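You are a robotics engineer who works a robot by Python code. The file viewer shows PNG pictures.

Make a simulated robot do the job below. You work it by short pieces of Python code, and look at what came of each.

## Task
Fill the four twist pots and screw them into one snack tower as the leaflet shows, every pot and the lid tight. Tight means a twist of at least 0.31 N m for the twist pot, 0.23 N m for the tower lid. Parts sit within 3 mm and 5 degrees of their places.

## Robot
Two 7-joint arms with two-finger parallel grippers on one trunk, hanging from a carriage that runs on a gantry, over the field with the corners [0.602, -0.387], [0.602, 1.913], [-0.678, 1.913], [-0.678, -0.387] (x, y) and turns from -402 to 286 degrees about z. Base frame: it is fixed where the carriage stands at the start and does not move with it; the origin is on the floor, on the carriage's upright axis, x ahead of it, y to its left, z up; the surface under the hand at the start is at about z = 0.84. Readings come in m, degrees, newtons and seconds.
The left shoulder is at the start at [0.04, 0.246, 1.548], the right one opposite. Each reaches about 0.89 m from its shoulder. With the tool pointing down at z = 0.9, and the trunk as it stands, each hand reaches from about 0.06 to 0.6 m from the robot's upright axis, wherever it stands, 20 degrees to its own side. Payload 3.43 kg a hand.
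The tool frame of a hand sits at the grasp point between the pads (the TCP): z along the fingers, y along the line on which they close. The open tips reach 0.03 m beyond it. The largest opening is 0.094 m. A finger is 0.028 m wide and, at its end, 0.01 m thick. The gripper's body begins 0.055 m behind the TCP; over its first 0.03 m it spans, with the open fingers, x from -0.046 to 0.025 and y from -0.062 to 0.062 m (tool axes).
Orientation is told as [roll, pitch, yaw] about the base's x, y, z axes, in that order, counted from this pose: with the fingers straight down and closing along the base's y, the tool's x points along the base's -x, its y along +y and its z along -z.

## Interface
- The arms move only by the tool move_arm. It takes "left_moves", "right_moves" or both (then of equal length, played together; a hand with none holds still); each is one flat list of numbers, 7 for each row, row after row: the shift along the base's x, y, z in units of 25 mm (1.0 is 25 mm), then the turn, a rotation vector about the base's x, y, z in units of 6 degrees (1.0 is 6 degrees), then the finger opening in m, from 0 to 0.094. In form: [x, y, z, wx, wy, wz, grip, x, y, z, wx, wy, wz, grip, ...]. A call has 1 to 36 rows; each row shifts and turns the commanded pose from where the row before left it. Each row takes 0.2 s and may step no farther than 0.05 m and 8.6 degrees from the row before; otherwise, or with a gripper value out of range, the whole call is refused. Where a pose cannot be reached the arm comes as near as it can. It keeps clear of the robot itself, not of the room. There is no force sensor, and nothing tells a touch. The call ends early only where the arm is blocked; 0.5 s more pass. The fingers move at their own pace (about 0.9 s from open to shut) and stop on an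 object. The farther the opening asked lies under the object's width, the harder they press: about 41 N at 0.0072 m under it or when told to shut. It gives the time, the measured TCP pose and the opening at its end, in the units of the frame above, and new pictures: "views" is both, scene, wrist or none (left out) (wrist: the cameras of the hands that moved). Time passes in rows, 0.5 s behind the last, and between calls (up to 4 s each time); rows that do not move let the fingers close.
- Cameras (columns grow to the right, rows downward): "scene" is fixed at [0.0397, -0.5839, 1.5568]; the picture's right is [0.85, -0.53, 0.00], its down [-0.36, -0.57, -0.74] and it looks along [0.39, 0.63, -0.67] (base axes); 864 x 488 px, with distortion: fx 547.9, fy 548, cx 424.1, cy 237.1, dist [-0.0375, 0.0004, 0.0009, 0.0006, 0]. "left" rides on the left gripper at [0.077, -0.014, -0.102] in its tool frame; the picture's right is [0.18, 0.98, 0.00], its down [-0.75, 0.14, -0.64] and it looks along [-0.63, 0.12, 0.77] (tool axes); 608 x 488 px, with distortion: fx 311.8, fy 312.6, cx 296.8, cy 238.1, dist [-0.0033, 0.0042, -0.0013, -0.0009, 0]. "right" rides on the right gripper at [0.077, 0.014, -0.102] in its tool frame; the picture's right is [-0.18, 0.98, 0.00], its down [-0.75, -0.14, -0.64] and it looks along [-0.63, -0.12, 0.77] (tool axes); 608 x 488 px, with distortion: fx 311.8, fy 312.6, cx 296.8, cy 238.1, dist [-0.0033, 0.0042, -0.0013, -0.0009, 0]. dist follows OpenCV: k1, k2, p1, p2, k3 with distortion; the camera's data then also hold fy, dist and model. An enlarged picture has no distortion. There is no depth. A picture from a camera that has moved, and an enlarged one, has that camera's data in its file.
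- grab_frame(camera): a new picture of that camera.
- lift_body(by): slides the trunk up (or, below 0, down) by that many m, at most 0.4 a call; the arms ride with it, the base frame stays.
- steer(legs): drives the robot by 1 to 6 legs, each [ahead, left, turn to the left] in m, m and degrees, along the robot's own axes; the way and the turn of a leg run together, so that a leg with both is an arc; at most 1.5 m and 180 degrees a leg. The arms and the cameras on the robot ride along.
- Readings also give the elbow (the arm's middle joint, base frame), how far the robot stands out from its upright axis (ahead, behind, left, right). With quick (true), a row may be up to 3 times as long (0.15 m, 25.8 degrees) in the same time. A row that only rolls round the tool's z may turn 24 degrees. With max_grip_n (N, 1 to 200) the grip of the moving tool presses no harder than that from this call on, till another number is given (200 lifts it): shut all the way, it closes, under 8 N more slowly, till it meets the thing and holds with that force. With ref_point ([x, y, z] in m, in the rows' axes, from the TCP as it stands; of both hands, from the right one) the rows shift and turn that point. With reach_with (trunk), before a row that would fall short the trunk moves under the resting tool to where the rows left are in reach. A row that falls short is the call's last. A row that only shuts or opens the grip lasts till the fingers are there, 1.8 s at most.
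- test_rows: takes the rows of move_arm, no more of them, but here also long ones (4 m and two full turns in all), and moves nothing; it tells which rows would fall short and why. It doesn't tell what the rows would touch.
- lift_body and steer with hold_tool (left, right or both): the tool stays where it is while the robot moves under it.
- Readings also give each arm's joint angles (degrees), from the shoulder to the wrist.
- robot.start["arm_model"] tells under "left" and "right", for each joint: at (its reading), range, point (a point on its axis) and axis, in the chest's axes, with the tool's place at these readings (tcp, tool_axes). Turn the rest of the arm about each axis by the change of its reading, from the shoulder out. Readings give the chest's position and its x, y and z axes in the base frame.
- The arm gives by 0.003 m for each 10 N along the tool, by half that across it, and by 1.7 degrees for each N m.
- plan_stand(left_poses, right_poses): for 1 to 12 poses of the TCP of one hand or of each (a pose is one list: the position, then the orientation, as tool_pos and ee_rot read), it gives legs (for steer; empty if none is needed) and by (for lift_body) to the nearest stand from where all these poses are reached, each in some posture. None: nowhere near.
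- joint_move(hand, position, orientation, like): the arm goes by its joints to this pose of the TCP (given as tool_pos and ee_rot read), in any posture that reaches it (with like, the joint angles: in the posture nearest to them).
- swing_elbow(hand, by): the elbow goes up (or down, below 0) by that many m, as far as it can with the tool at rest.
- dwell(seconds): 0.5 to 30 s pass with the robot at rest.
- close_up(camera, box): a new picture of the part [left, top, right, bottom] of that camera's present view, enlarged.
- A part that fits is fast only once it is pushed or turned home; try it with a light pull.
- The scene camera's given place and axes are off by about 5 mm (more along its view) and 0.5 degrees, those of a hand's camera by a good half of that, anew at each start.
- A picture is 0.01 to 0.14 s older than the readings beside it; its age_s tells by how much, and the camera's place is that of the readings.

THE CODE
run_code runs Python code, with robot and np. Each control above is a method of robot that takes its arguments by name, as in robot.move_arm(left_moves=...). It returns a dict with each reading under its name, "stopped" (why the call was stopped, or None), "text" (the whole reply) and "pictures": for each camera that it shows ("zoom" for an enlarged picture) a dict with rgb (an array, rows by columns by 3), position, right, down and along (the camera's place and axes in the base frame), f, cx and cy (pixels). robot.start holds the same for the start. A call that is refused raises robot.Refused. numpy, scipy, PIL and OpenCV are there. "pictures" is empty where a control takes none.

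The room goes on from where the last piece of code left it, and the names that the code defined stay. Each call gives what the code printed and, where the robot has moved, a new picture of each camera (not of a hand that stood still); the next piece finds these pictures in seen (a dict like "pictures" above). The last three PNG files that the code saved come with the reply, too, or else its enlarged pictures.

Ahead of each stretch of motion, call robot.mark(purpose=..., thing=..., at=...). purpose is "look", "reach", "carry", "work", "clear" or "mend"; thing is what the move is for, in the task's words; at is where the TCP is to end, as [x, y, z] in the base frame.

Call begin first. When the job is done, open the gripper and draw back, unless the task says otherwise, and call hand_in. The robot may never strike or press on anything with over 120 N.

Request:
begin()

```text
The code runs in /workdir/runs/start0.
time: 0.0
left_tool_pos: [0.5706, 0.1945, 1.1547]
left_ee_rot: [0.1, 0.1, 0.0]
left_opening: 0.0942
left_joint angles: [27.8, -6.9, 5.5, 80.1, -26.9, -109.4, 23.9]
left_elbow: [0.2258, 0.2076, 1.2625]
right_tool_pos: [0.5848, -0.2445, 1.1765]
right_ee_rot: [0.1, 0.0, 0.0]
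right_opening: 0.094
right_joint angles: [88.1, 29.1, -107.5, 68.6, -72.2, 5.1, 130.5]
right_elbow: [0.3507, -0.3856, 1.5267]
trunk travel left (down, up): [-0.781, 0.0]
robot x, y, heading: [0.0002, 0.0009, -0.0]
stands out: [0.639, 0.094, 0.31, 0.465]
chest position: [0.0001, -0.0008, 1.5476]
chest axes: [[1.0, 0.0, 0.0], [0.0, 1.0, 0.0], [0.0, 0.0, 1.0]]
at 0 s; pictures: scene, right, left
```

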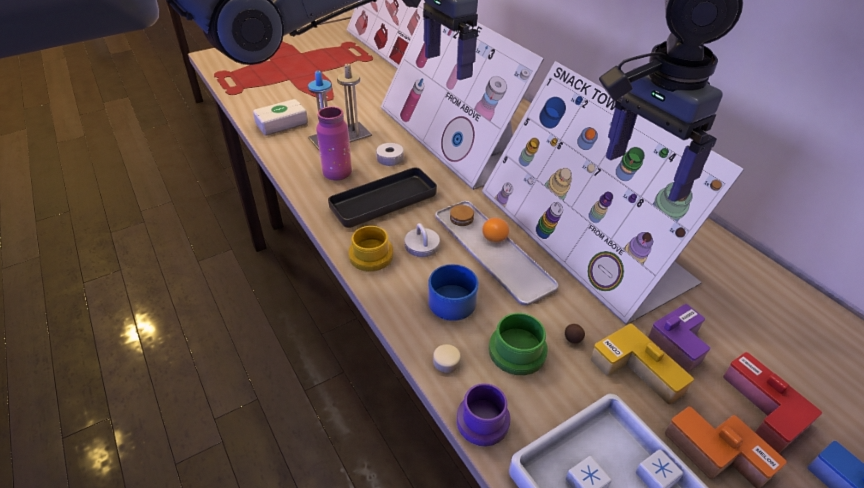

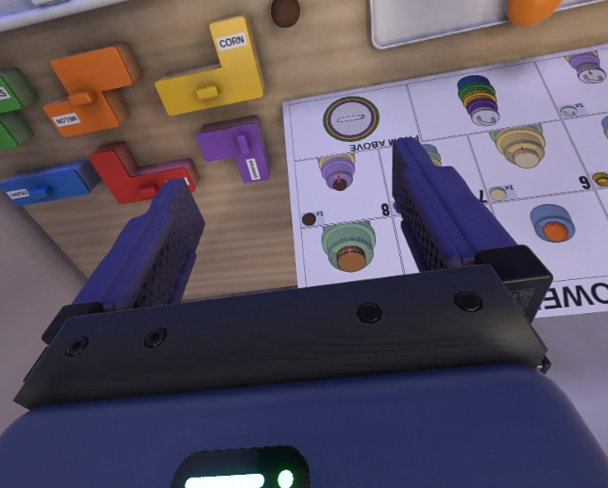

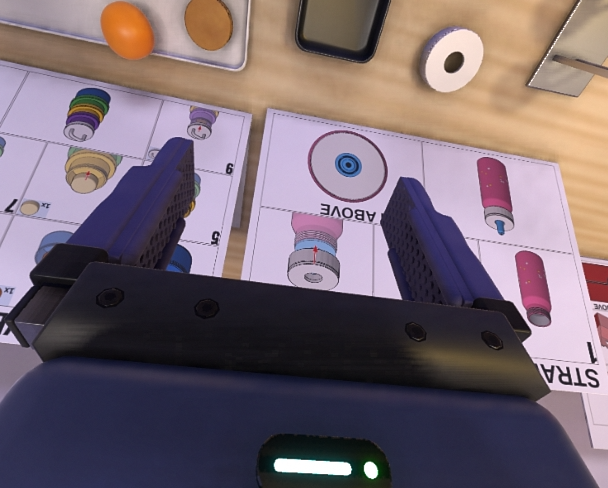

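```python
print(robot.start.keys())
print(robot.start['text'])
print(robot.start['arm_model'])
from PIL import Image
r=robot.close_up(camera='scene',box=[480,50,750,330])
print({k:v for k,v in r['pictures']['zoom'].items() if k!='rgb'}, r['pictures']['zoom']['rgb'].shape)
r=robot.close_up(camera='scene',box=[330,180,620,460])
```

```text
dict_keys(['stopped', 'text', 'time', 'left_tool_pos', 'left_ee_rot', 'left_opening', 'left_joint angles', 'left_elbow', 'right_tool_pos', 'right_ee_rot', 'right_opening', 'right_joint angles', 'right_elbow', 'trunk travel left (down, up)', 'robot x, y, heading', 'stands out', 'chest position', 'chest axes', 'pictures', 'arm_model'])
time: 0.0
left_tool_pos: [0.5706, 0.1945, 1.1547]
left_ee_rot: [0.1, 0.1, 0.0]
left_opening: 0.0942
left_joint angles: [27.8, -6.9, 5.5, 80.1, -26.9, -109.4, 23.9]
left_elbow: [0.2258, 0.2076, 1.2625]
right_tool_pos: [0.5848, -0.2445, 1.1765]
right_ee_rot: [0.1, 0.0, 0.0]
right_opening: 0.094
right_joint angles: [88.1, 29.1, -107.5, 68.6, -72.2, 5.1, 130.5]
right_elbow: [0.3507, -0.3856, 1.5267]
trunk travel left (down, up): [-0.781, 0.0]
robot x, y, heading: [0.0002, 0.0009, -0.0]
stands out: [0.639, 0.094, 0.31, 0.465]
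chest position: [0.0001, -0.0008, 1.5476]
chest axes: [[1.0, 0.0, 0.0], [0.0, 1.0, 0.0], [0.0, 0.0, 1.0]]
{'left': {'at': [27.79, -6.88, 5.48, 80.06, -26.94, -109.35, 23.94], 'range': [[-66.0, 170.0], [-23.0, 147.0], [-147.0, 147.0], [2.0, 144.0], [-84.0, 84.0], [-115.0, 115.0], [-172.0, 172.0]], 'point': [[0.04, 0.1732, 0.0], [0.04, 0.2462, 0.0], [0.087, 0.234, -0.0893], [0.2245, 0.2085, -0.2834], [0.5036, 0.2249, -0.2292], [0.571, 0.195, -0.2033], [0.571, 0.195, -0.2583]], 'axis': [[0.0, -1.0, 0.0], [0.8847, 0.0, 0.4662], [-0.4628, 0.1199, 0.8783], [0.0289, -0.9882, 0.1501], [-0.3029, 0.1344, 0.9435], [-0.4058, -0.914, 0.0], [0.0, 0.0, 1.0]], 'slides': [False, False, False, False, False, False, False], 'tcp': [0.571, 0.195, -0.3933], 'tool_axes': [[-1.0, 0.0, 0.0], [0.0, 1.0, 0.0], [0.0, 0.0, -1.0]]}, 'right': {'at': [88.06, 29.11, -107.49, 68.56, -72.19, 5.05, 130.5], 'range': [[-66.0, 170.0], [-23.0, 147.0], [-147.0, 147.0], [2.0, 144.0], [-84.0, 84.0], [-115.0, 115.0], [-172.0, 172.0]], 'point': [[0.04, -0.1732, 0.0], [0.04, -0.2462, 0.0], [0.1287, -0.2956, -0.003], [0.35, -0.385, -0.0199], [0.5801, -0.2395, -0.1034], [0.5845, -0.2447, -0.1813], [0.5845, -0.2447, -0.2363]], 'axis': [[0.0, -1.0, 0.0], [-0.0338, 0.0, -0.9994], [0.8732, -0.4865, -0.0295], [0.1784, 0.2626, 0.9483], [0.6469, -0.7575, 0.0881], [0.7604, 0.6494, -0.0003], [-0.0002, -0.0002, -1.0]], 'slides': [False, False, False, False, False, False, False], 'tcp': [0.5845, -0.2447, -0.3713], 'tool_axes': [[-1.0, 0.0001, 0.0002], [0.0001, 1.0, -0.0002], [-0.0002, -0.0002, -1.0]]}}
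{'position': array([ 0.0397, -0.5839,  1.5568]), 'right': array([ 0.8477, -0.5304,  0.    ]), 'down': array([-0.357 , -0.5705, -0.7396]), 'along': array([ 0.3923,  0.627 , -0.673 ]), 'f': 935.8, 'cx': 100.8, 'cy': 325.8, 'age_s': 0.033} (486, 864, 3)
at 0 s; pictures: 002_zoom.png, 003_zoom.png
```

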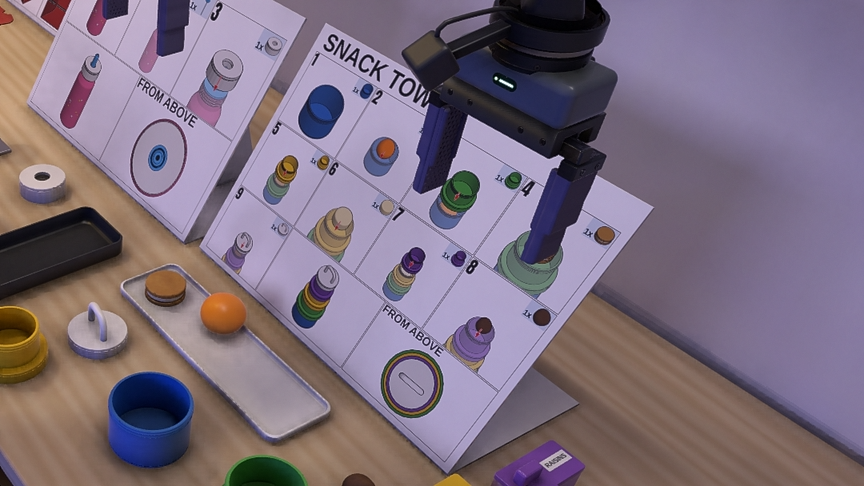

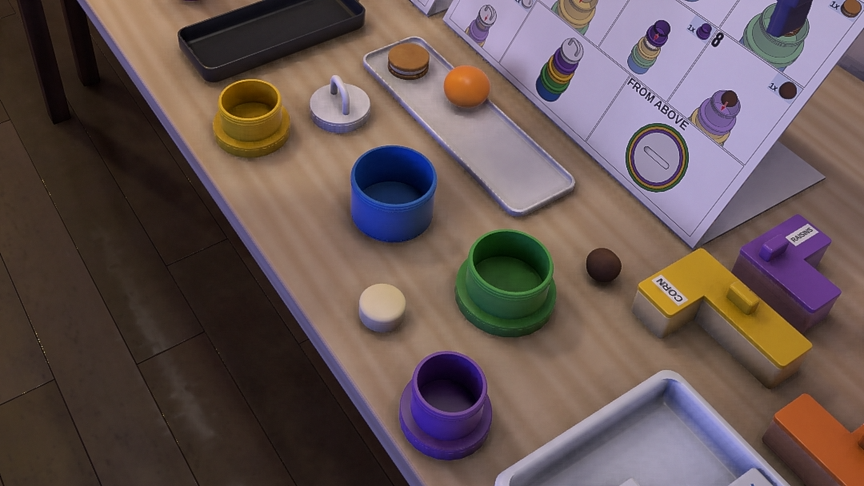

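```python
r=robot.close_up(camera='scene',box=[520,70,665,152])
r=robot.close_up(camera='scene',box=[490,130,635,245])
r=robot.close_up(camera='scene',box=[570,130,745,300])
```

```text
at 0 s; pictures: 004_zoom.png, 005_zoom.png, 006_zoom.png
```

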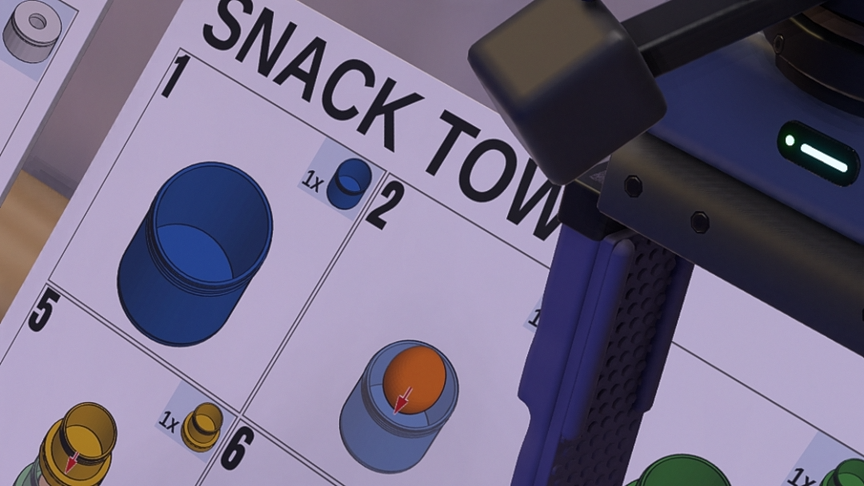

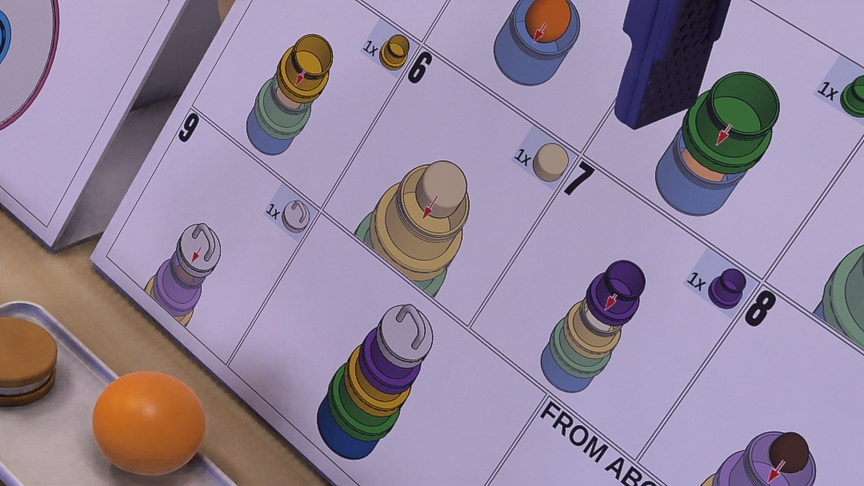

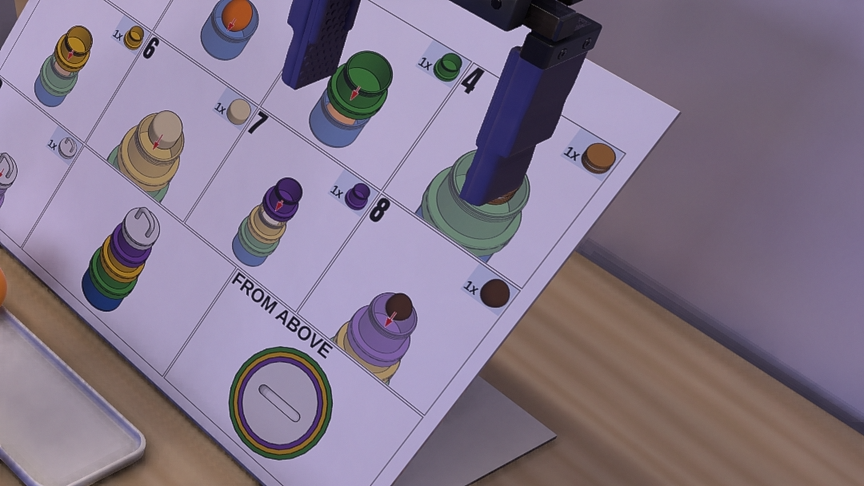

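```python
r=robot.close_up(camera='right',box=[280,80,450,290])
r=robot.close_up(camera='right',box=[430,40,608,260])
r=robot.close_up(camera='left',box=[0,70,240,290])
```

```text
at 0 s; pictures: 007_zoom.png, 008_zoom.png, 009_zoom.png
```

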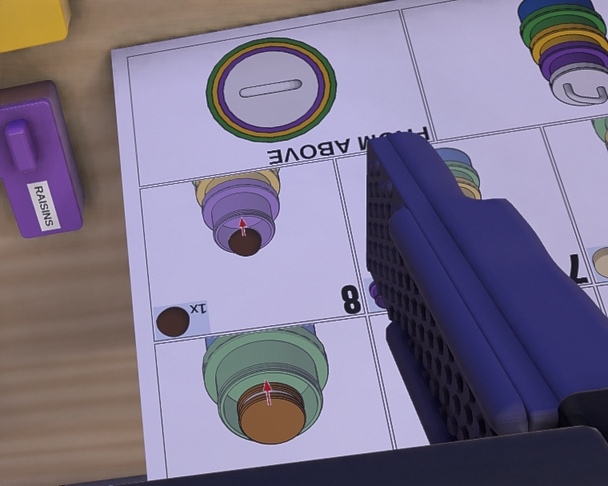

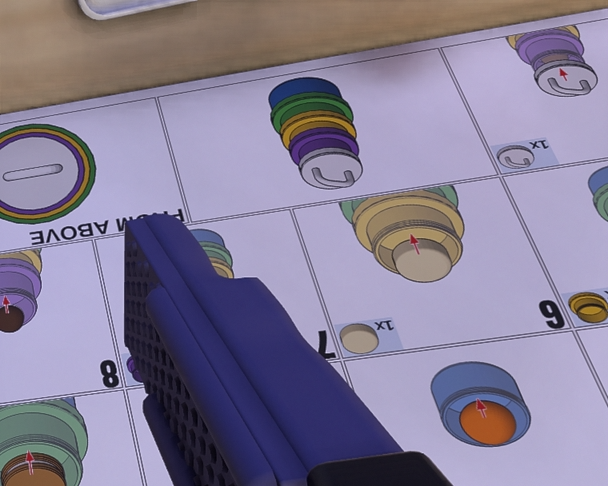

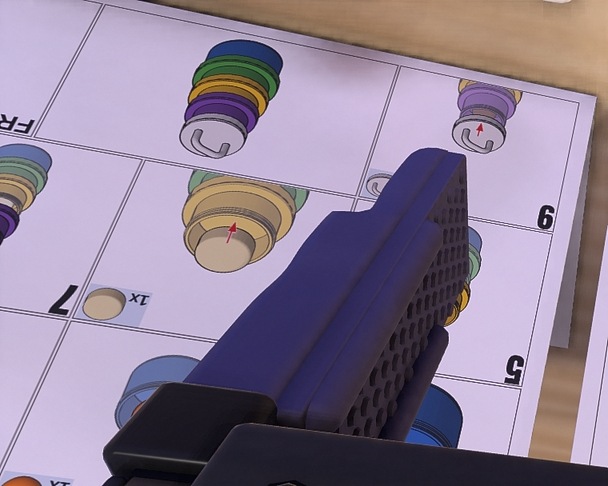

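```python
Z={}
for n,b in dict(a=[415,245,559,326],b=[460,295,604,380],c=[415,370,545,455]).items():
    r=robot.close_up(camera='scene',box=b); Z[n]=r['pictures']['zoom']
    print(n,{k:v for k,v in Z[n].items() if k!='rgb'})
print({k:v for k,v in robot.start['pictures']['scene'].items() if k!='rgb'})
print({k:v for k,v in robot.start['pictures']['left'].items() if k!='rgb'})
print({k:v for k,v in robot.start['pictures']['right'].items() if k!='rgb'})
```

```text
a {'position': array([ 0.0397, -0.5839,  1.5568]), 'right': array([ 0.8477, -0.5304,  0.    ]), 'down': array([-0.357 , -0.5705, -0.7396]), 'along': array([ 0.3923,  0.627 , -0.673 ]), 'f': 3280.1, 'cx': 54.4, 'cy': -47.2, 'age_s': 0.033}
b {'position': array([ 0.0397, -0.5839,  1.5568]), 'right': array([ 0.8477, -0.5304,  0.    ]), 'down': array([-0.357 , -0.5705, -0.7396]), 'along': array([ 0.3923,  0.627 , -0.673 ]), 'f': 3108.4, 'cx': -183.1, 'cy': -328.6, 'age_s': 0.033}
c {'position': array([ 0.0397, -0.5839,  1.5568]), 'right': array([ 0.8477, -0.5304,  0.    ]), 'down': array([-0.357 , -0.5705, -0.7396]), 'along': array([ 0.3923,  0.627 , -0.673 ]), 'f': 3093.0, 'cx': 114.5, 'cy': -751.3, 'age_s': 0.033}
{'position': array([ 0.0397, -0.5839,  1.5568]), 'right': array([ 0.8477, -0.5304,  0.    ]), 'down': array([-0.357 , -0.5705, -0.7396]), 'along': array([ 0.3923,  0.627 , -0.673 ]), 'f': 547.9, 'cx': 424.1, 'cy': 237.1, 'fy': 548.0, 'dist': array([-0.0375,  0.0004,  0.0009,  0.0006,  0.    ]), 'model': 'radial', 'age_s': 0.033}
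{'position': array([0.4935, 0.1803, 1.2557]), 'right': array([-0.1848,  0.9828,  0.0018]), 'down': array([0.7536, 0.1407, 0.6421]), 'along': array([ 0.6308,  0.12  , -0.7666]), 'f': 311.8, 'cx': 296.8, 'cy': 238.1, 'fy': 312.6, 'dist': array([-0.0033,  0.0042, -0.0013, -0.0009,  0.    ]), 'model': 'radial', 'age_s': 0.034}
{'position': array([ 0.5076, -0.2305,  1.2794]), 'right': array([ 1.838e-01,  9.830e-01, -8.000e-04]), 'down': array([ 0.7543, -0.1405,  0.6414]), 'along': array([ 0.6303, -0.1185, -0.7672]), 'f': 311.8, 'cx': 296.8, 'cy': 238.1, 'fy': 312.6, 'dist': array([-0.0033,  0.0042, -0.0013, -0.0009,  0.    ]), 'model': 'radial', 'age_s': 0.035}
at 0 s; pictures: 010_zoom.png, 011_zoom.png, 012_zoom.png
```

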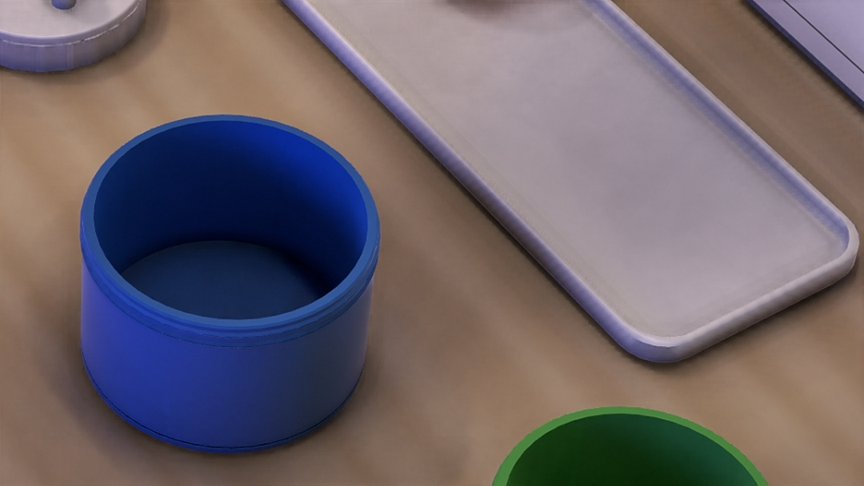

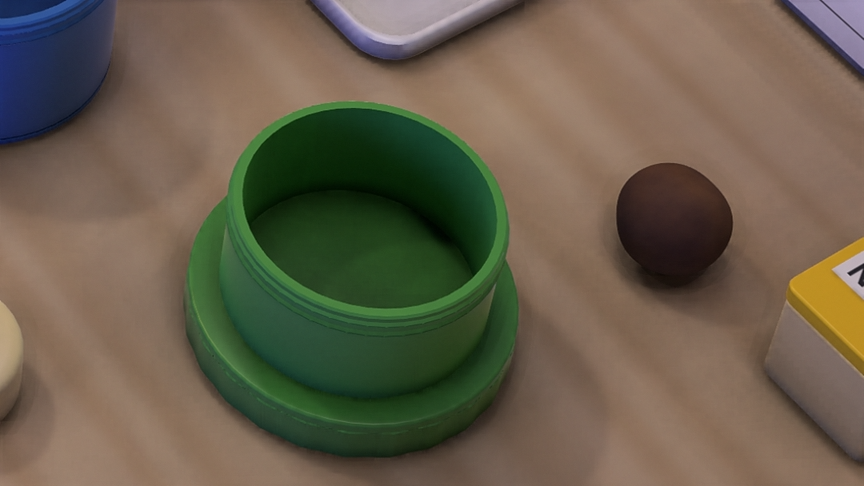

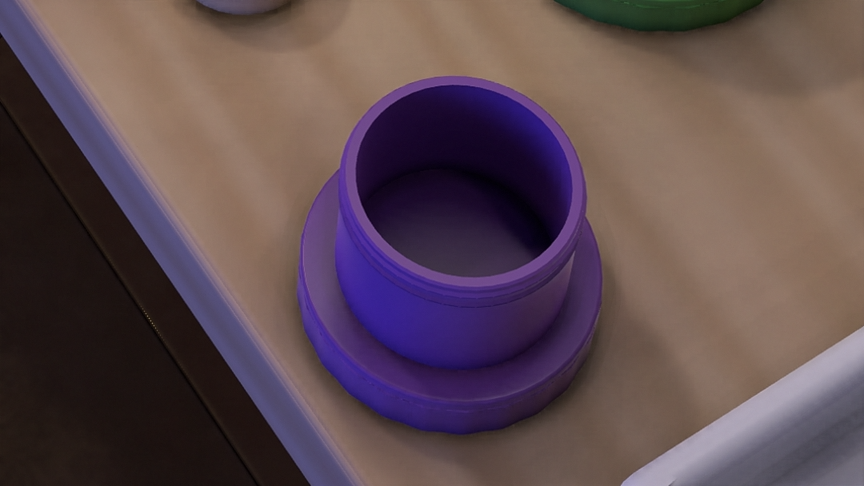

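```python
for n,b in dict(d=[325,205,469,286],e=[420,185,564,266],f=[400,315,520,390]).items():
    r=robot.close_up(camera='scene',box=b); Z[n]=r['pictures']['zoom']
    print(n,{k:v for k,v in Z[n].items() if k!='rgb'})
```

```text
d {'position': array([ 0.0397, -0.5839,  1.5568]), 'right': array([ 0.8477, -0.5304,  0.    ]), 'down': array([-0.357 , -0.5705, -0.7396]), 'along': array([ 0.3923,  0.627 , -0.673 ]), 'f': 3282.0, 'cx': 594.8, 'cy': 192.7, 'age_s': 0.033}
e {'position': array([ 0.0397, -0.5839,  1.5568]), 'right': array([ 0.8477, -0.5304,  0.    ]), 'down': array([-0.357 , -0.5705, -0.7396]), 'along': array([ 0.3923,  0.627 , -0.673 ]), 'f': 3278.2, 'cx': 24.5, 'cy': 312.8, 'age_s': 0.033}
f {'position': array([ 0.0397, -0.5839,  1.5568]), 'right': array([ 0.8477, -0.5304,  0.    ]), 'down': array([-0.357 , -0.5705, -0.7396]), 'along': array([ 0.3923,  0.627 , -0.673 ]), 'f': 3533.3, 'cx': 199.7, 'cy': -502.6, 'age_s': 0.033}
at 0 s; pictures: 013_zoom.png, 014_zoom.png, 015_zoom.png
```

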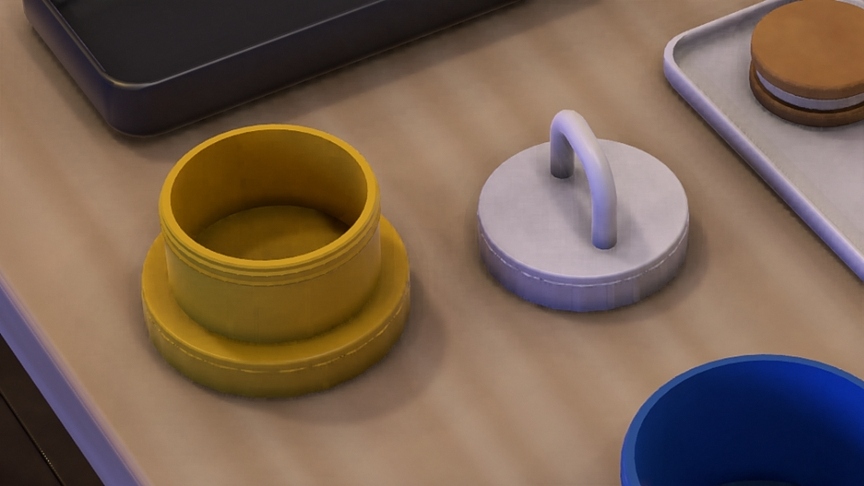

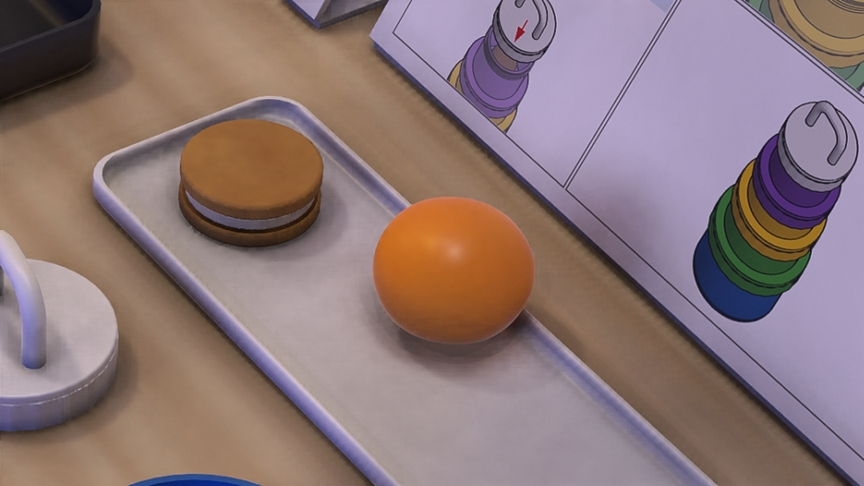

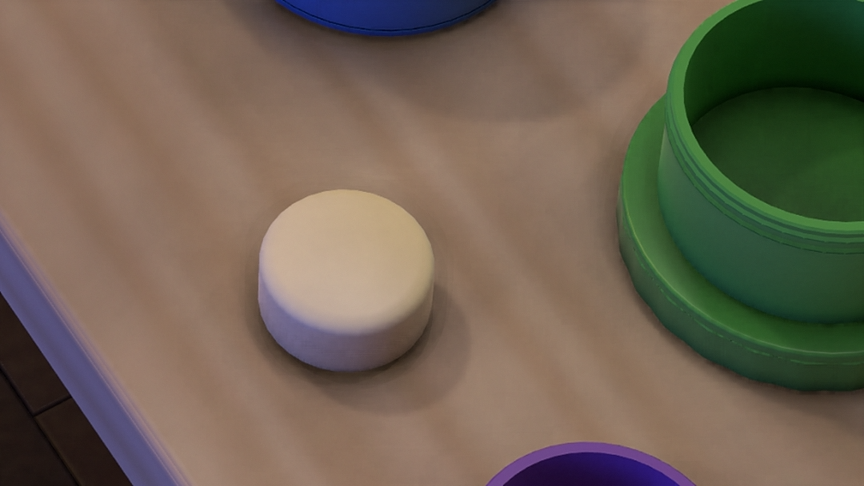

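```python
import cv2
from scipy.optimize import least_squares
from scipy.spatial.transform import Rotation as Rot
def ray(P,u,v):
    if 'dist' in P and P.get('dist') is not None:
        K=np.array([[P['f'],0,P['cx']],[0,P.get('fy',P['f']),P['cy']],[0,0,1]])
        x,y=cv2.undistortPoints(np.array([[[u,v]]],float),K,np.array(P['dist'],float))[0,0]
    else:
        x=(u-P['cx'])/P['f']; y=(v-P['cy'])/P['f']
    d=x*np.array(P['right'])+y*np.array(P['down'])+np.array(P['along'])
    return np.array(P['position'],float),d/np.linalg.norm(d)
def onz(P,u,v,z):
    o,d=ray(P,u,v); return o+d*(z-o[2])/d[2]
def proj(P,X):
    X=np.atleast_2d(X)-np.array(P['position'])
    c=np.stack([X@P['right'],X@P['down'],X@P['along']],1)
    if 'dist' in P and P.get('dist') is not None:
        K=np.array([[P['f'],0,P['cx']],[0,P.get('fy',P['f']),P['cy']],[0,0,1]])
        return cv2.projectPoints(c,np.zeros(3),np.zeros(3),K,np.array(P['dist'],float))[0][:,0]
    return np.stack([c[:,0]/c[:,2]*P['f']+P['cx'],c[:,1]/c[:,2]*P['f']+P['cy']],1)
def tri(*obs):
    A=np.zeros((3,3));b=np.zeros(3);R=[]
    for P,u,v in obs:
        o,d=ray(P,u,v);M=np.eye(3)-np.outer(d,d);A+=M;b+=M@o;R.append((M,o))
    X=np.linalg.solve(A,b)
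    return X,[round(np.linalg.norm(M@(X-o)),4) for M,o in R]
np.set_printoptions(precision=4,suppress=True)
S0=robot.start['pictures']
print('orange',tri((Z['e'],454,269),(S0['left'],127,30)))
print('biscuit',tri((Z['e'],251,163),(S0['left'],209,24)))
print('choc',tri((Z['b'],674,219),(S0['right'],285.5,12)))
for n,c,b in [('g','left',[60,0,260,100]),('h','right',[230,0,430,110]),('i','right',[440,0,608,90])]:
    Z[n]=robot.close_up(camera=c,box=b)['pictures']['zoom']
```

```text
orange (array([0.5722, 0.0109, 0.8591]), [np.float64(0.0019), np.float64(0.0019)])
biscuit (array([0.5516, 0.0951, 0.8532]), [np.float64(0.0023), np.float64(0.0023)])
choc (array([ 0.5355, -0.2489,  0.8494]), [np.float64(0.0002), np.float64(0.0002)])
at 0 s; pictures: 016_zoom.png, 017_zoom.png, 018_zoom.png
```

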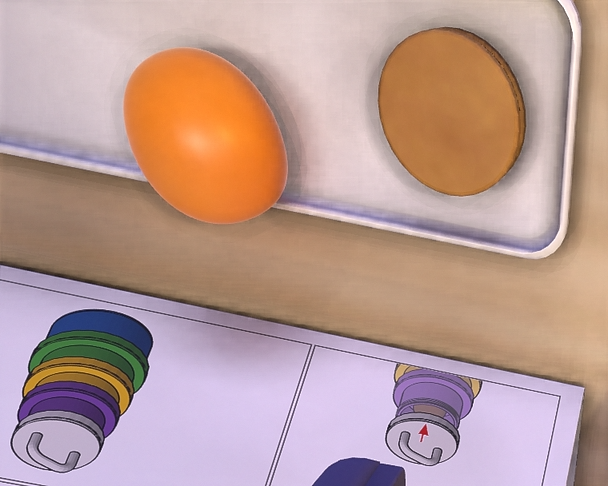

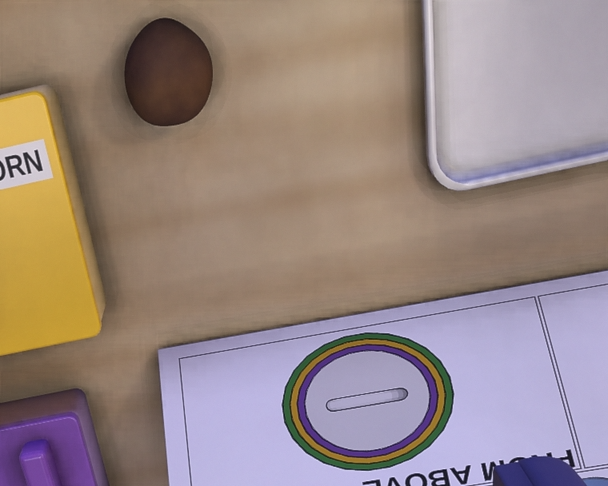

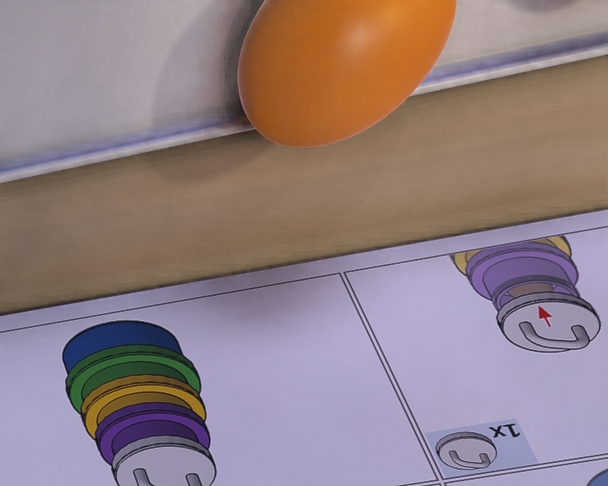

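```python
def circ(c,r,z,n=200):
    t=np.linspace(0,2*np.pi,n,endpoint=False)
    return np.stack([c[0]+r*np.cos(t),c[1]+r*np.sin(t),np.full(n,z)],1)
def fitc(P,pts,z):
    X=np.array([onz(P,u,v,z) for u,v in pts])[:,:2]
    A=np.c_[2*X,np.ones(len(X))];s=np.linalg.lstsq(A,(X**2).sum(1),rcond=None)[0]
    r=np.sqrt(s[2]+s[0]**2+s[1]**2)
    return s[:2],r,np.abs(np.linalg.norm(X-s[:2],axis=1)-r).max()
def fitstack(P,rings,z0,h0):
    # rings: list of pts; first on z0; rest free z & r; common centre
    c,r,_=fitc(P,rings[0],z0)
    x0=[c[0],c[1],r]+sum([[r,z0+h] for h in h0],[])
    def res(x):
        out=[]
        for i,pts in enumerate(rings):
            rr,z=(x[2],z0) if i==0 else (x[1+2*i],x[2+2*i])
            X=np.array([onz(P,u,v,z) for u,v in pts])[:,:2]
            out+=list(np.linalg.norm(X-x[:2],axis=1)-rr)
        return np.array(out)*1000
    s=least_squares(res,x0); return s.x,np.abs(s.fun).max()
ZT=0.835
bl=fitstack(Z['a'],[[(84,368),(110,408),(160,440),(223,453),(290,443),(340,409),(364,370)],[(81,218),(110,153),(160,125),(225,114),(290,125),(345,160),(380,228),(350,293),(300,318),(235,327),(160,313),(105,275)]],ZT,[0.05])
gr=fitstack(Z['b'],[[(187,335),(215,387),(270,432),(365,457),(440,441),(490,400),(513,355)],[(228,190),(255,135),(300,109),(355,101),(420,115),(480,160),(508,228),(485,281),(440,308),(385,316),(310,297),(250,252)],[(188,270),(205,330),(260,385),(370,424),(450,407),(500,362),(519,310)]],ZT,[0.055,0.015])
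pu=fitstack(Z['c'],[[(300,305),(330,368),(390,417),(465,434),(530,415),(580,368),(599,320)],[(340,168),(365,112),(410,83),(455,76),(510,87),(560,125),(586,190),(565,250),(520,279),(470,287),(410,272),(362,232)],[(301,255),(320,320),(380,378),(460,399),(530,382),(585,330),(603,275)]],ZT,[0.055,0.015])
ye=fitstack(Z['d'],[[(146,322),(170,362),(220,389),(275,397),(340,385),(390,352),(408,318)],[(160,197),(180,158),(220,133),(270,124),(320,134),(360,158),(379,197),(360,238),(320,261),(270,268),(220,259),(180,234)],[(143,280),(165,322),(215,353),(275,363),(340,350),(392,315),(410,272)]],ZT,[0.055,0.015])
li=fitstack(Z['d'],[[(481,255),(500,284),(540,306),(582,312),(630,303),(670,279),(687,247)],[(478,210),(495,170),(540,145),(610,140),(660,160),(689,208),(665,253),(625,273),(582,278),(530,268),(492,243)]],ZT,[0.015])
ch=fitstack(Z['f'],[[(262,310),(280,345),(312,364),(346,371),(385,362),(418,338),(431,310)],[(259,262),(280,213),(345,189),(410,212),(435,262),(410,312),(345,335),(280,312)]],ZT,[0.015])
for n,v in dict(bl=bl,gr=gr,pu=pu,ye=ye,li=li,ch=ch).items(): print(n,v)
print('handle feet',onz(Z['d'],562,172,0.85),onz(Z['d'],604,242,0.85))
print('biscuit',fitc(Z['e'],[(180,165),(200,131),(250,118),(305,134),(323,165),(300,197),(250,210),(200,195)],0.854))
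for n,P,c,w in [('orange',Z['e'],(0.5722,0.0109,0.8591),(161,147)),('choc',Z['b'],(0.5355,-0.2489,0.8494),(116,114))]:
    d=(np.array(c)-P['position'])@P['along']; print(n,np.array(w)*d/P['f'])
Sc=S0['scene']
print('leaflet foot',onz(Sc,483,191,ZT),onz(Sc,626,322,ZT), 'table edge',onz(Sc,300,220,ZT),onz(Sc,490,487,ZT))
```

```text
bl (array([ 0.4134, -0.0787,  0.0415,  0.0411,  0.8868]), np.float64(1.182961309839796))
gr (array([ 0.444 , -0.2184,  0.046 ,  0.0367,  0.8846,  0.0454,  0.8501]), np.float64(0.9627156533260282))
pu (array([ 0.3244, -0.2878,  0.038 ,  0.029 ,  0.8869,  0.0374,  0.8504]), np.float64(0.7151166860811069))
ye (array([0.3494, 0.098 , 0.0419, 0.0328, 0.8805, 0.0415, 0.8495]), np.float64(1.656297998510123))
li (array([0.4456, 0.0718, 0.0335, 0.0333, 0.8491]), np.float64(0.47375961653853965))
ch (array([ 0.3371, -0.175 ,  0.0209,  0.0212,  0.8498]), np.float64(0.6503027407067861))
handle feet [0.448  0.0886 0.85  ] [0.4419 0.0535 0.85  ]
biscuit (array([0.5534, 0.0938]), np.float64(0.02401557245052743), np.float64(0.0006874378047596538))
orange [0.0516 0.0471]
choc [0.0329 0.0323]
leaflet foot [0.6466 0.1465 0.835 ] [ 0.6357 -0.2709  0.835 ] table edge [0.2741 0.2662 0.835 ] [ 0.2756 -0.3695  0.835 ]
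at 0 s; pictures: none, as the robot has not moved
```

```python
Z['rf']=robot.close_up(camera='scene',box=[580,90,760,210])['pictures']['zoom']
Z['rg']=robot.close_up(camera='scene',box=[540,0,820,210])['pictures']['zoom']
Z['lf']=robot.close_up(camera='scene',box=[380,0,540,90])['pictures']['zoom']
for n,tcp in [('rf',robot.start['right_tool_pos']),('lf',robot.start['left_tool_pos'])]:
    P=Z[n]; tcp=np.array(tcp)
    for s in (-1,1):
        pts=[tcp+[dx,s*dy,-0.03] for dx in(-0.014,0.014) for dy in (0.047,0.057)]
        print(n,s,proj(P,pts).round(0).tolist())
```

```text
rf -1 [[405.0, 422.0], [431.0, 439.0], [465.0, 393.0], [492.0, 409.0]]
rf 1 [[178.0, 276.0], [156.0, 261.0], [237.0, 251.0], [215.0, 237.0]]
lf -1 [[393.0, 408.0], [411.0, 420.0], [463.0, 388.0], [481.0, 399.0]]
lf 1 [[241.0, 304.0], [226.0, 294.0], [309.0, 286.0], [293.0, 276.0]]
at 0 s; pictures: 019_zoom.png, 020_zoom.png, 021_zoom.png
```

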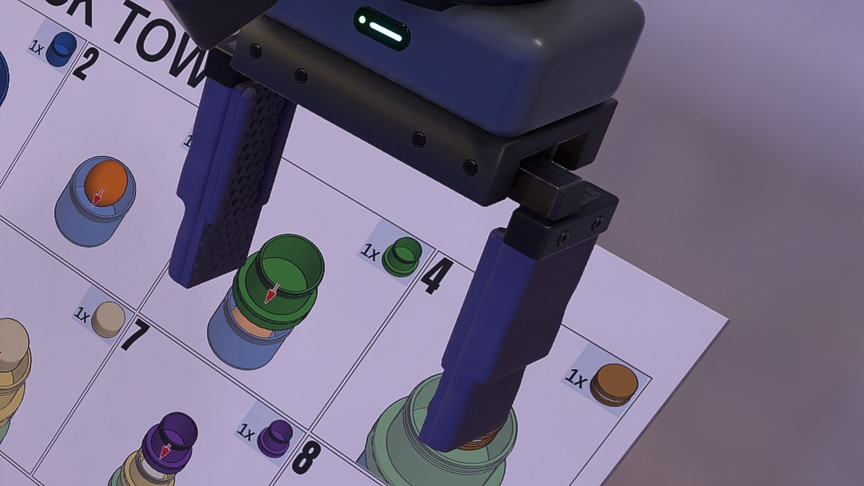

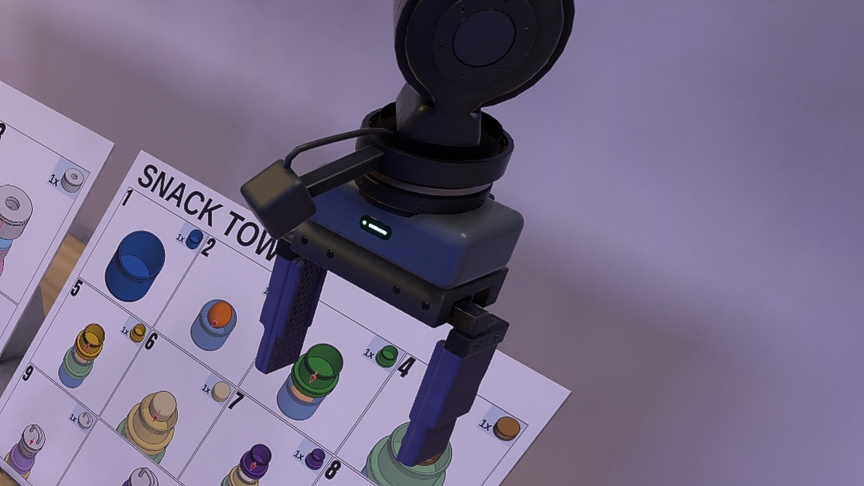

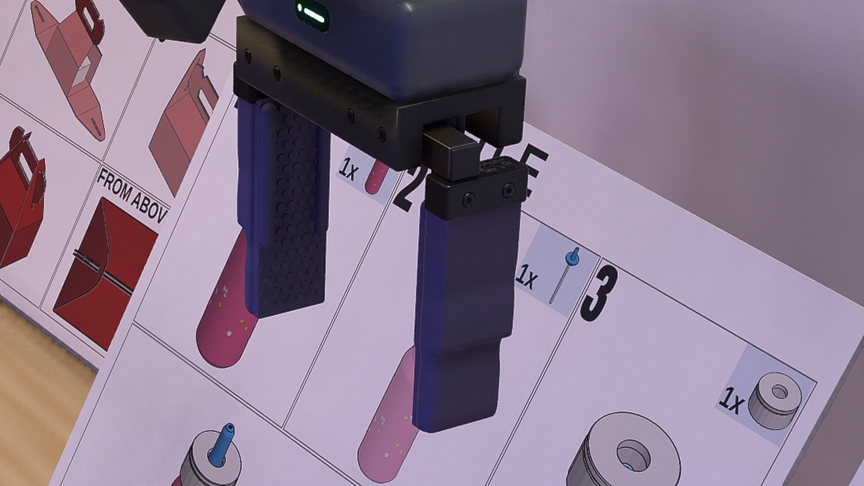

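```python
AM=robot.start['arm_model']
R0=np.diag([-1.,1,-1])
def rpy2R(r): return Rot.from_euler('xyz',r,degrees=True).as_matrix()@R0
def R2rpy(R): return Rot.from_matrix(R@R0.T).as_euler('xyz',degrees=True)
def rodr(a,t):
    K=np.array([[0,-a[2],a[1]],[a[2],0,-a[0]],[-a[1],a[0],0]]);return np.eye(3)+np.sin(t)*K+(1-np.cos(t))*K@K
AX={h:np.array(AM[h]['axis'])/np.linalg.norm(AM[h]['axis'],axis=1)[:,None] for h in AM}
def fk(h,q):
    m=AM[h];R=np.eye(3);t=np.zeros(3);pts=[];axs=[]
    for i in range(7):
        p=np.array(m['point'][i]);a=AX[h][i]
        pts.append(R@p+t);axs.append(R@a)
        Ri=rodr(a,np.radians(q[i]-m['at'][i]))
        t=t+R@(p-Ri@p);R=R@Ri
    return R@np.array(m['tcp'])+t,R@np.array(m['tool_axes']).T,np.array(pts),np.array(axs)
RNG=np.array(AM['left']['range'])
def ik(h,p,R,q0,free7=True,it=60):
    q=np.array(q0,float);mid=RNG.mean(1);half=(RNG[:,1]-RNG[:,0])/2
    for k in range(it):
        t,Rr,pts,axs=fk(h,q)
        e=np.r_[p-t,0.3*Rot.from_matrix(R@Rr.T).as_rotvec()]
        J=np.r_[np.cross(axs,t-pts).T,0.3*axs.T]
        Ji=J.T@np.linalg.inv(J@J.T+1e-5*np.eye(6))
        u=(q-mid)/half;g=-u**5*0.4
        if free7:g[6]=0
        dq=Ji@e+(np.eye(7)-Ji@J)@g*(k<it-8)
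        dq*=min(1,0.3/np.abs(dq).max())
        q=q+np.degrees(dq)
        if free7:q[6]=(q[6]+180)%360-180
        q[:6]=np.clip(q[:6],RNG[:6,0],RNG[:6,1])
    return q,np.linalg.norm(e)
def tochest(st,p,R):
    Rz=Rot.from_euler('z',st[2],degrees=True).as_matrix()
    return Rz.T@(np.array(p)-[st[0],st[1],st[3]]),Rz.T@R
T=np.array([0.338,-0.045])
RL=rpy2R([0,-90,0]); print('tool axes for side hold (cols x,y,z)\n',RL)
tg=dict(orange=(0.572,0.011,0.885),bis=(0.553,0.094,0.875),choc=(0.5355,-0.249,0.875),pu=(0.324,-0.288,0.885),ye=(0.349,0.098,0.885),T0=(*T,0.92),T1=(*T,1.07))
def marg(q): return np.minimum(q-RNG[:,0],RNG[:,1]-q)[:6].min()
def ev(st,pr=False):
    ms=[]
    q,e=ik('left',*tochest(st,[T[0]-0.02,T[1],0.857],RL),[0,10,0,50,0,30,0]);ms.append(marg(q) if e<0.002 else -e*1000)
    if pr:print('L',q.round(0),round(e,4))
    for n,p in tg.items():
        q,e=ik('right',*tochest(st,p,R0),[30,20,-20,70,0,-90,0]);ms.append(marg(q) if e<0.002 else -e*1000)
        if pr:print(n,q.round(0),round(e,4))
    return np.array(ms)
for st in [(0,0,0,1.4),(0.05,-0.05,0,1.4),(0.05,-0.08,25,1.4),(0.0,-0.05,20,1.4)]:
    print(st);ev(st,True)
```

```text
tool axes for side hold (cols x,y,z)
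 [[-0.  0.  1.]
 [ 0.  1.  0.]
 [-1.  0. -0.]]
(0, 0, 0, 1.4)
L [-18. -15. -44.  56.  53.  41.  12.] 0.0
orange [ 43. -12. -24.  35. -34. -77.  59.] 0.0
bis [ 48. -23. -24.  18.  -8. -70.  42.] 0.0249
choc [ 18.   0.   1.  74.  -3. -91.   2.] 0.0
pu [-17.   4.  -2. 113.  28. -97. -26.] 0.0
ye [  8.  -9. -50.  83.  11. -95.  39.] 0.0
T0 [  -1.    6.  -40.  108.   17. -103.   24.] 0.0
T1 [   8.    3.  -39.  124.   11. -115.   30.] 0.0855
(0.05, -0.05, 0, 1.4)
L [-26.  -7. -45.  67.  54.  41.  13.] 0.0
orange [ 34. -15. -27.  47. -30. -83.  61.] 0.0
bis [ 42. -23. -33.  27. -20. -73.  60.] 0.0358
choc [  9.  -1.  -8.  85.   9. -94.  -1.] 0.0
pu [-25.   9. -13. 120.  31. -94. -16.] 0.0
ye [  8. -11. -58.  81.   8. -95.  50.] 0.0
T0 [  -1.    7.  -51.  109.   14. -103.   37.] 0.0
T1 [   7.    2.  -50.  125.   10. -115.   42.] 0.0866
(0.05, -0.08, 25, 1.4)
L [-19.   2. -59.  69.  39.  35.   7.] 0.0
orange [ 16.  -3. -16.  78.  17. -94.  24.] 0.0
bis [ 22.  -9. -20.  65.   2. -89.  45.] 0.0
choc [ -8.   1.  11. 103.  26. -96. -12.] 0.0
pu [-41.  -7.   3. 129.  56. -86. -37.] 0.0
ye [  5.  -2. -48.  92.  20. -97.  53.] 0.0
T0 [ -11.   15.  -41.  120.   21. -102.   48.] 0.0
T1 [  -1.   12.  -40.  138.   12. -115.   56.] 0.0913
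(0.0, -0.05, 20, 1.4)
L [-15.  -6. -57.  61.  43.  34.   9.] 0.0
orange [ 24.  -5. -12.  66.   6. -90.  27.] 0.0
bis [ 32.  -9. -17.  52. -16. -84.  55.] 0.0
choc [  3.   2.  13.  91.  15. -95.  -8.] 0.0
pu [-31.  -1.   6. 123.  48. -93. -34.] 0.0
ye [  6.  -3. -43.  89.  20. -96.  44.] 0.0
T0 [  -9.   11.  -34.  116.   20. -103.   35.] 0.0
T1 [   1.    8.  -32.  133.   12. -115.   43.] 0.0918
at 0 s; pictures: none, as the robot has not moved
```

```python
import itertools,time
T=np.array([0.342,-0.045])
tg=dict(orange=(0.572,0.011,0.89),bis=(0.553,0.094,0.875),choc=(0.5355,-0.249,0.875),pu=(0.324,-0.288,0.885),ye=(0.349,0.098,0.885),T1=(*T,1.06))
RL=rpy2R([0,-84,0])
def ev(st,pr=False):
    ms=[]
    q,e=ik('left',*tochest(st,[T[0]-0.02,T[1],0.857],RL),[0,0,-40,50,40,30,0],it=30);ms.append(marg(q) if e<0.002 else -e*1000)
    if pr:print('L',q.round(0),round(e,4))
    for n,p in tg.items():
        q,e=ik('right',*tochest(st,p,R0),[20,5,-20,70,0,-90,0],it=30);ms.append(marg(q) if e<0.002 else -e*1000)
        if pr:print(n,q.round(0),round(e,4))
    return np.array(ms)
t0=time.time();out=[]
for st in itertools.product([0,0.04,0.08],[-0.1,-0.05,0,0.04],[0,10,20,30],[1.43,1.46,1.49]):
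    m=ev(st);out.append((m.min(),st,m.round(0)))
    if time.time()-t0>100:break
out.sort(key=lambda a:-a[0])
for o in out[:15]:print(o)
ev(out[0][1],True)
```

```text
(np.float64(7.777711291505966), (0.08, -0.05, 30, 1.49), array([13., 21., 18., 16., 15., 23.,  8.]))
(np.float64(6.329229305656511), (0.04, -0.05, 30, 1.49), array([ 9., 21., 18., 20., 20., 22.,  6.]))
(np.float64(5.585876494365991), (0.08, -0.05, 20, 1.49), array([11., 18., 14., 21., 22., 20.,  6.]))
(np.float64(5.231765760173786), (0.08, -0.1, 30, 1.49), array([20., 19., 15., 18., 16., 18.,  5.]))
(np.float64(4.6156137383673155), (0.04, -0.05, 20, 1.49), array([ 8., 18., 13., 23., 16., 18.,  5.]))
(np.float64(4.601732288803056), (0.08, 0, 30, 1.49), array([ 5., 22., 20., 15., 17., 28.,  5.]))
(np.float64(4.510149338445899), (0.04, -0.1, 30, 1.49), array([16., 19., 15., 20., 20., 17.,  5.]))
(np.float64(4.348465486853797), (0.08, -0.05, 10, 1.49), array([ 8., 14.,  6., 23., 21., 16.,  4.]))
(np.float64(4.13314999456469), (0.08, -0.1, 20, 1.49), array([19., 15.,  9., 22., 23., 14.,  4.]))
(np.float64(3.965802347648218), (0, -0.05, 30, 1.49), array([ 4., 21., 18., 23., 12., 20.,  5.]))
(np.float64(3.9078888738940236), (0, -0.1, 30, 1.49), array([12., 20., 15., 23., 14., 16.,  4.]))
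(np.float64(2.843696667524558), (0.08, 0, 20, 1.49), array([ 3., 20., 17., 20., 20., 25.,  8.]))
(np.float64(2.605451412192579), (0.08, 0, 20, 1.46), array([ 8., 21., 17., 19.,  8., 27.,  3.]))
(np.float64(2.4438903227649007), (0.08, -0.05, 30, 1.46), array([18., 21., 18., 15., 15., 25.,  2.]))
(np.float64(1.027695011057915), (0.04, -0.05, 30, 1.46), array([15., 21., 17., 18.,  8., 23.,  1.]))
L [-17. -10. -50.  41.  29.  48.   4.] 0.0
orange [  6.  -2.  -8.  77.  11. -83.  27.] 0.0
bis [ 14.  -5. -16.  64.   6. -78.  41.] 0.0
choc [-13.  -7.  31.  95.  -6. -81.   4.] 0.0
pu [-51.   1.  19. 115. -33. -61.  48.] 0.0
ye [ -5.   0. -44.  87.  24. -82.  50.] 0.0
T1 [ -16.   25.  -42.  134.   22. -107.   56.] 0.0
at 0 s; pictures: none, as the robot has not moved
```

```python
def segd(a,b,c,d):
    s=np.linspace(0,1,40)[:,None];A=a+s*(b-a);B=c+s*(d-c)
    return np.linalg.norm(A[:,None]-B[None],axis=2).min()
def world(st,pts):
    Rz=Rot.from_euler('z',st[2],degrees=True).as_matrix();return pts@Rz.T+[st[0],st[1],st[3]]
CAM=np.array(Sc['position'])
T=np.array([0.345,-0.045])
tg=dict(orange=(0.572,0.011,0.89),bis=(0.553,0.094,0.875),choc=(0.5355,-0.249,0.875),pu=(0.324,-0.288,0.885),T0=(*T,0.93),T1=(*T,1.06))
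def ev(st,yaw,pr=False):
    ms=[];RL=rpy2R([0,-83,yaw]);pL=np.r_[T,0.855]-0.018*RL[:,2]
    q,e=ik('left',*tochest(st,pL,RL),[0,0,-40,50,40,30,0],it=30);ms.append(marg(q) if e<0.002 else -e*1000)
    if pr:print('L',q.round(0),round(e,4),world(st,fk('left',q)[2])[[3,4,5]].round(3).tolist())
    los=[]
    for n,p in tg.items():
        q,e=ik('right',*tochest(st,p,R0),[20,5,-20,70,0,-90,0],it=30);ms.append(marg(q) if e<0.002 else -e*1000)
        W=world(st,fk('right',q)[2])
        if n[0]=='T':los.append(min(segd(CAM,np.array(p)-[0,0,0.05],W[i],W[j]) for i,j in[(1,3),(3,4)]))
        if pr:print(n,q.round(0),round(e,4),W[3].round(3))
    return np.array(ms),np.array(los)
t0=time.time();out=[]
for x,y,hd,z,yaw in itertools.product([0.03,0.07],[-0.05,0,0.04],[0,10,20],[1.48,1.50],[-15,-30]):
    m,l=ev((x,y,hd,z),yaw);out.append((m.min().round(1),(x,y,hd,z),yaw,m.round(0),l.round(3)))
out.sort(key=lambda a:-a[0])
for o in out[:22]:print(o)
```

```text
(np.float64(9.1), (0.07, 0, 20, 1.5), -15, array([13., 20., 17., 22., 20., 30.,  9.]), array([0.064, 0.019]))
(np.float64(9.1), (0.07, 0, 20, 1.5), -30, array([24., 20., 17., 22., 20., 30.,  9.]), array([0.064, 0.019]))
(np.float64(8.7), (0.03, 0.04, 20, 1.5), -30, array([14., 22., 19., 25., 12., 29.,  9.]), array([0.113, 0.069]))
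(np.float64(8.5), (0.07, 0.04, 20, 1.5), -30, array([18., 22., 19., 22., 17., 30.,  8.]), array([0.097, 0.041]))
(np.float64(8.3), (0.07, 0.04, 10, 1.5), -30, array([18., 19., 15., 25., 16., 29.,  8.]), array([0.1  , 0.063]))
(np.float64(7.4), (0.03, 0, 20, 1.5), -15, array([10., 20., 16., 25., 15., 29.,  7.]), array([0.087, 0.048]))
(np.float64(7.4), (0.03, 0, 20, 1.5), -30, array([21., 20., 16., 25., 15., 29.,  7.]), array([0.087, 0.048]))
(np.float64(7.0), (0.07, -0.05, 20, 1.5), -15, array([22., 18., 13., 22., 22., 28.,  7.]), array([0.03 , 0.004]))
(np.float64(7.0), (0.07, -0.05, 20, 1.5), -30, array([31., 18., 13., 22., 22., 28.,  7.]), array([0.03 , 0.004]))
(np.float64(7.0), (0.07, 0, 10, 1.5), -15, array([13., 17., 11., 25., 18., 28.,  7.]), array([0.075, 0.042]))
(np.float64(7.0), (0.07, 0, 10, 1.5), -30, array([25., 17., 11., 25., 18., 28.,  7.]), array([0.075, 0.042]))
(np.float64(6.7), (0.03, 0.04, 10, 1.5), -30, array([16., 18., 13., 27., 15., 28.,  7.]), array([0.112, 0.081]))
(np.float64(6.5), (0.07, 0.04, 0, 1.5), -30, array([18., 15.,  7., 26., 19., 28.,  7.]), array([0.106, 0.079]))
(np.float64(6.2), (0.07, 0.04, 20, 1.5), -15, array([ 6., 22., 19., 22., 17., 30.,  8.]), array([0.097, 0.041]))
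(np.float64(6.0), (0.03, -0.05, 20, 1.5), -15, array([19., 18., 12., 24., 17., 27.,  6.]), array([0.058, 0.026]))
(np.float64(6.0), (0.03, -0.05, 20, 1.5), -30, array([28., 18., 12., 24., 17., 27.,  6.]), array([0.058, 0.026]))
(np.float64(5.9), (0.03, 0, 10, 1.5), -15, array([11., 16.,  6., 26., 17., 27.,  6.]), array([0.093, 0.063]))
(np.float64(5.9), (0.03, 0, 10, 1.5), -30, array([23., 16.,  6., 26., 17., 27.,  6.]), array([0.093, 0.063]))
(np.float64(5.7), (0.07, 0.04, 10, 1.5), -15, array([ 6., 19., 15., 25., 16., 29.,  8.]), array([0.1  , 0.063]))
(np.float64(5.6), (0.07, 0, 20, 1.48), -15, array([18., 20., 17., 21., 15., 27.,  6.]), array([0.054, 0.016]))
(np.float64(5.6), (0.07, 0, 20, 1.48), -30, array([28., 20., 17., 21., 15., 27.,  6.]), array([0.054, 0.016]))
(np.float64(5.6), (0.07, 0.04, 20, 1.48), -15, array([11., 21., 19., 21., 10., 26.,  6.]), array([0.088, 0.035]))
at 0 s; pictures: none, as the robot has not moved
```

```python
# leaflet: right edge lies in plane y=const approx
for nm,(u,v),y in [('top right',(742,167),-0.271),('top left',(555,62),0.1465),('bottle leaflet top r',(542,57),0.16)]:
    o,d=ray(Sc,u,v);print(nm,o+d*(y-o[1])/d[1])
print(tri((Sc,626,322),(S0['right'],283,102)), tri((Sc,483,191),(S0['left'],252,113)))
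T=np.array([0.345,-0.055])
tg=dict(blue=(0.413,-0.079,0.89),orange=(0.572,0.011,0.885),bis=(0.553,0.094,0.875),gr=(0.444,-0.218,0.885),ye=(0.349,0.098,0.885),cream=(0.337,-0.175,0.875),choc=(0.5355,-0.249,0.875),pu=(0.324,-0.288,0.885),lid=(0.446,0.072,0.87),T0=(*T,0.93),T1=(*T,1.06))
print(ev((0.055,0.035,15,1.50),-25,True))
print(robot.plan_stand(left_poses=[[0.329,-0.0475,0.857,0,-83,-25]],right_poses=[[*p,0,0,0] for p in tg.values()]))
```

```text
top right [ 0.7924 -0.271   1.0933]
top left [0.7999 0.1465 1.0916]
bottle leaflet top r [0.7761 0.16   1.1022]
(array([ 0.6313, -0.2729,  0.8401]), [np.float64(0.0002), np.float64(0.0002)]) (array([0.6433, 0.1472, 0.8345]), [np.float64(0.0033), np.float64(0.0033)])
L [ -9. -11. -53.  36.  20.  45.   2.] 0.0 [[0.022, 0.191, 1.173], [0.113, 0.051, 0.941], [0.158, 0.032, 0.88]]
blue [-17.   2.  -9.  98.   7. -81.  17.] 0.0 [ 0.089 -0.216  1.167]
orange [ 14.  -3. -11.  64.  -0. -78.  26.] 0.0 [ 0.26  -0.142  1.18 ]
bis [ 20.  -7. -20.  53.  -4. -74.  40.] 0.0 [ 0.282 -0.108  1.195]
gr [-15.  -4.  20.  96.  -9. -80.   3.] 0.0 [ 0.094 -0.195  1.166]
ye [ -6.   2. -42.  87.  17. -81.  40.] 0.0 [ 0.143 -0.185  1.16 ]
cream [-33.  -1.   7. 106. -12. -73.  20.] 0.0 [ 0.006 -0.234  1.198]
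choc [ -0.   2.  23.  79. -10. -79.   1.] 0.0 [ 0.189 -0.208  1.162]
pu [-30.  -8.  36. 105. -39. -72.  18.] 0.0 [ 0.008 -0.201  1.194]
lid [  1.  -2. -27.  76.   7. -78.  35.] 0.0 [ 0.185 -0.157  1.163]
T0 [-25.   9. -23. 111.  19. -85.  21.] 0.0 [ 0.058 -0.263  1.182]
T1 [ -20.   19.  -30.  132.   21. -106.   29.] 0.0 [ 0.1   -0.308  1.185]
(array([12.3081, 24.6913, 20.2724, 16.4951, 18.8476, 24.6874, 22.4743,
       24.8327, 14.809 , 20.7423, 30.1476,  8.9468]), array([0.1048, 0.0635]))
{'stopped': None, 'text': 'legs: [[0.0, 0.225, 0.0]]\nby: -0.5', 'legs': [[0.0, 0.225, 0.0]], 'by': -0.5, 'pictures': {}}
at 0 s; pictures: scene
```

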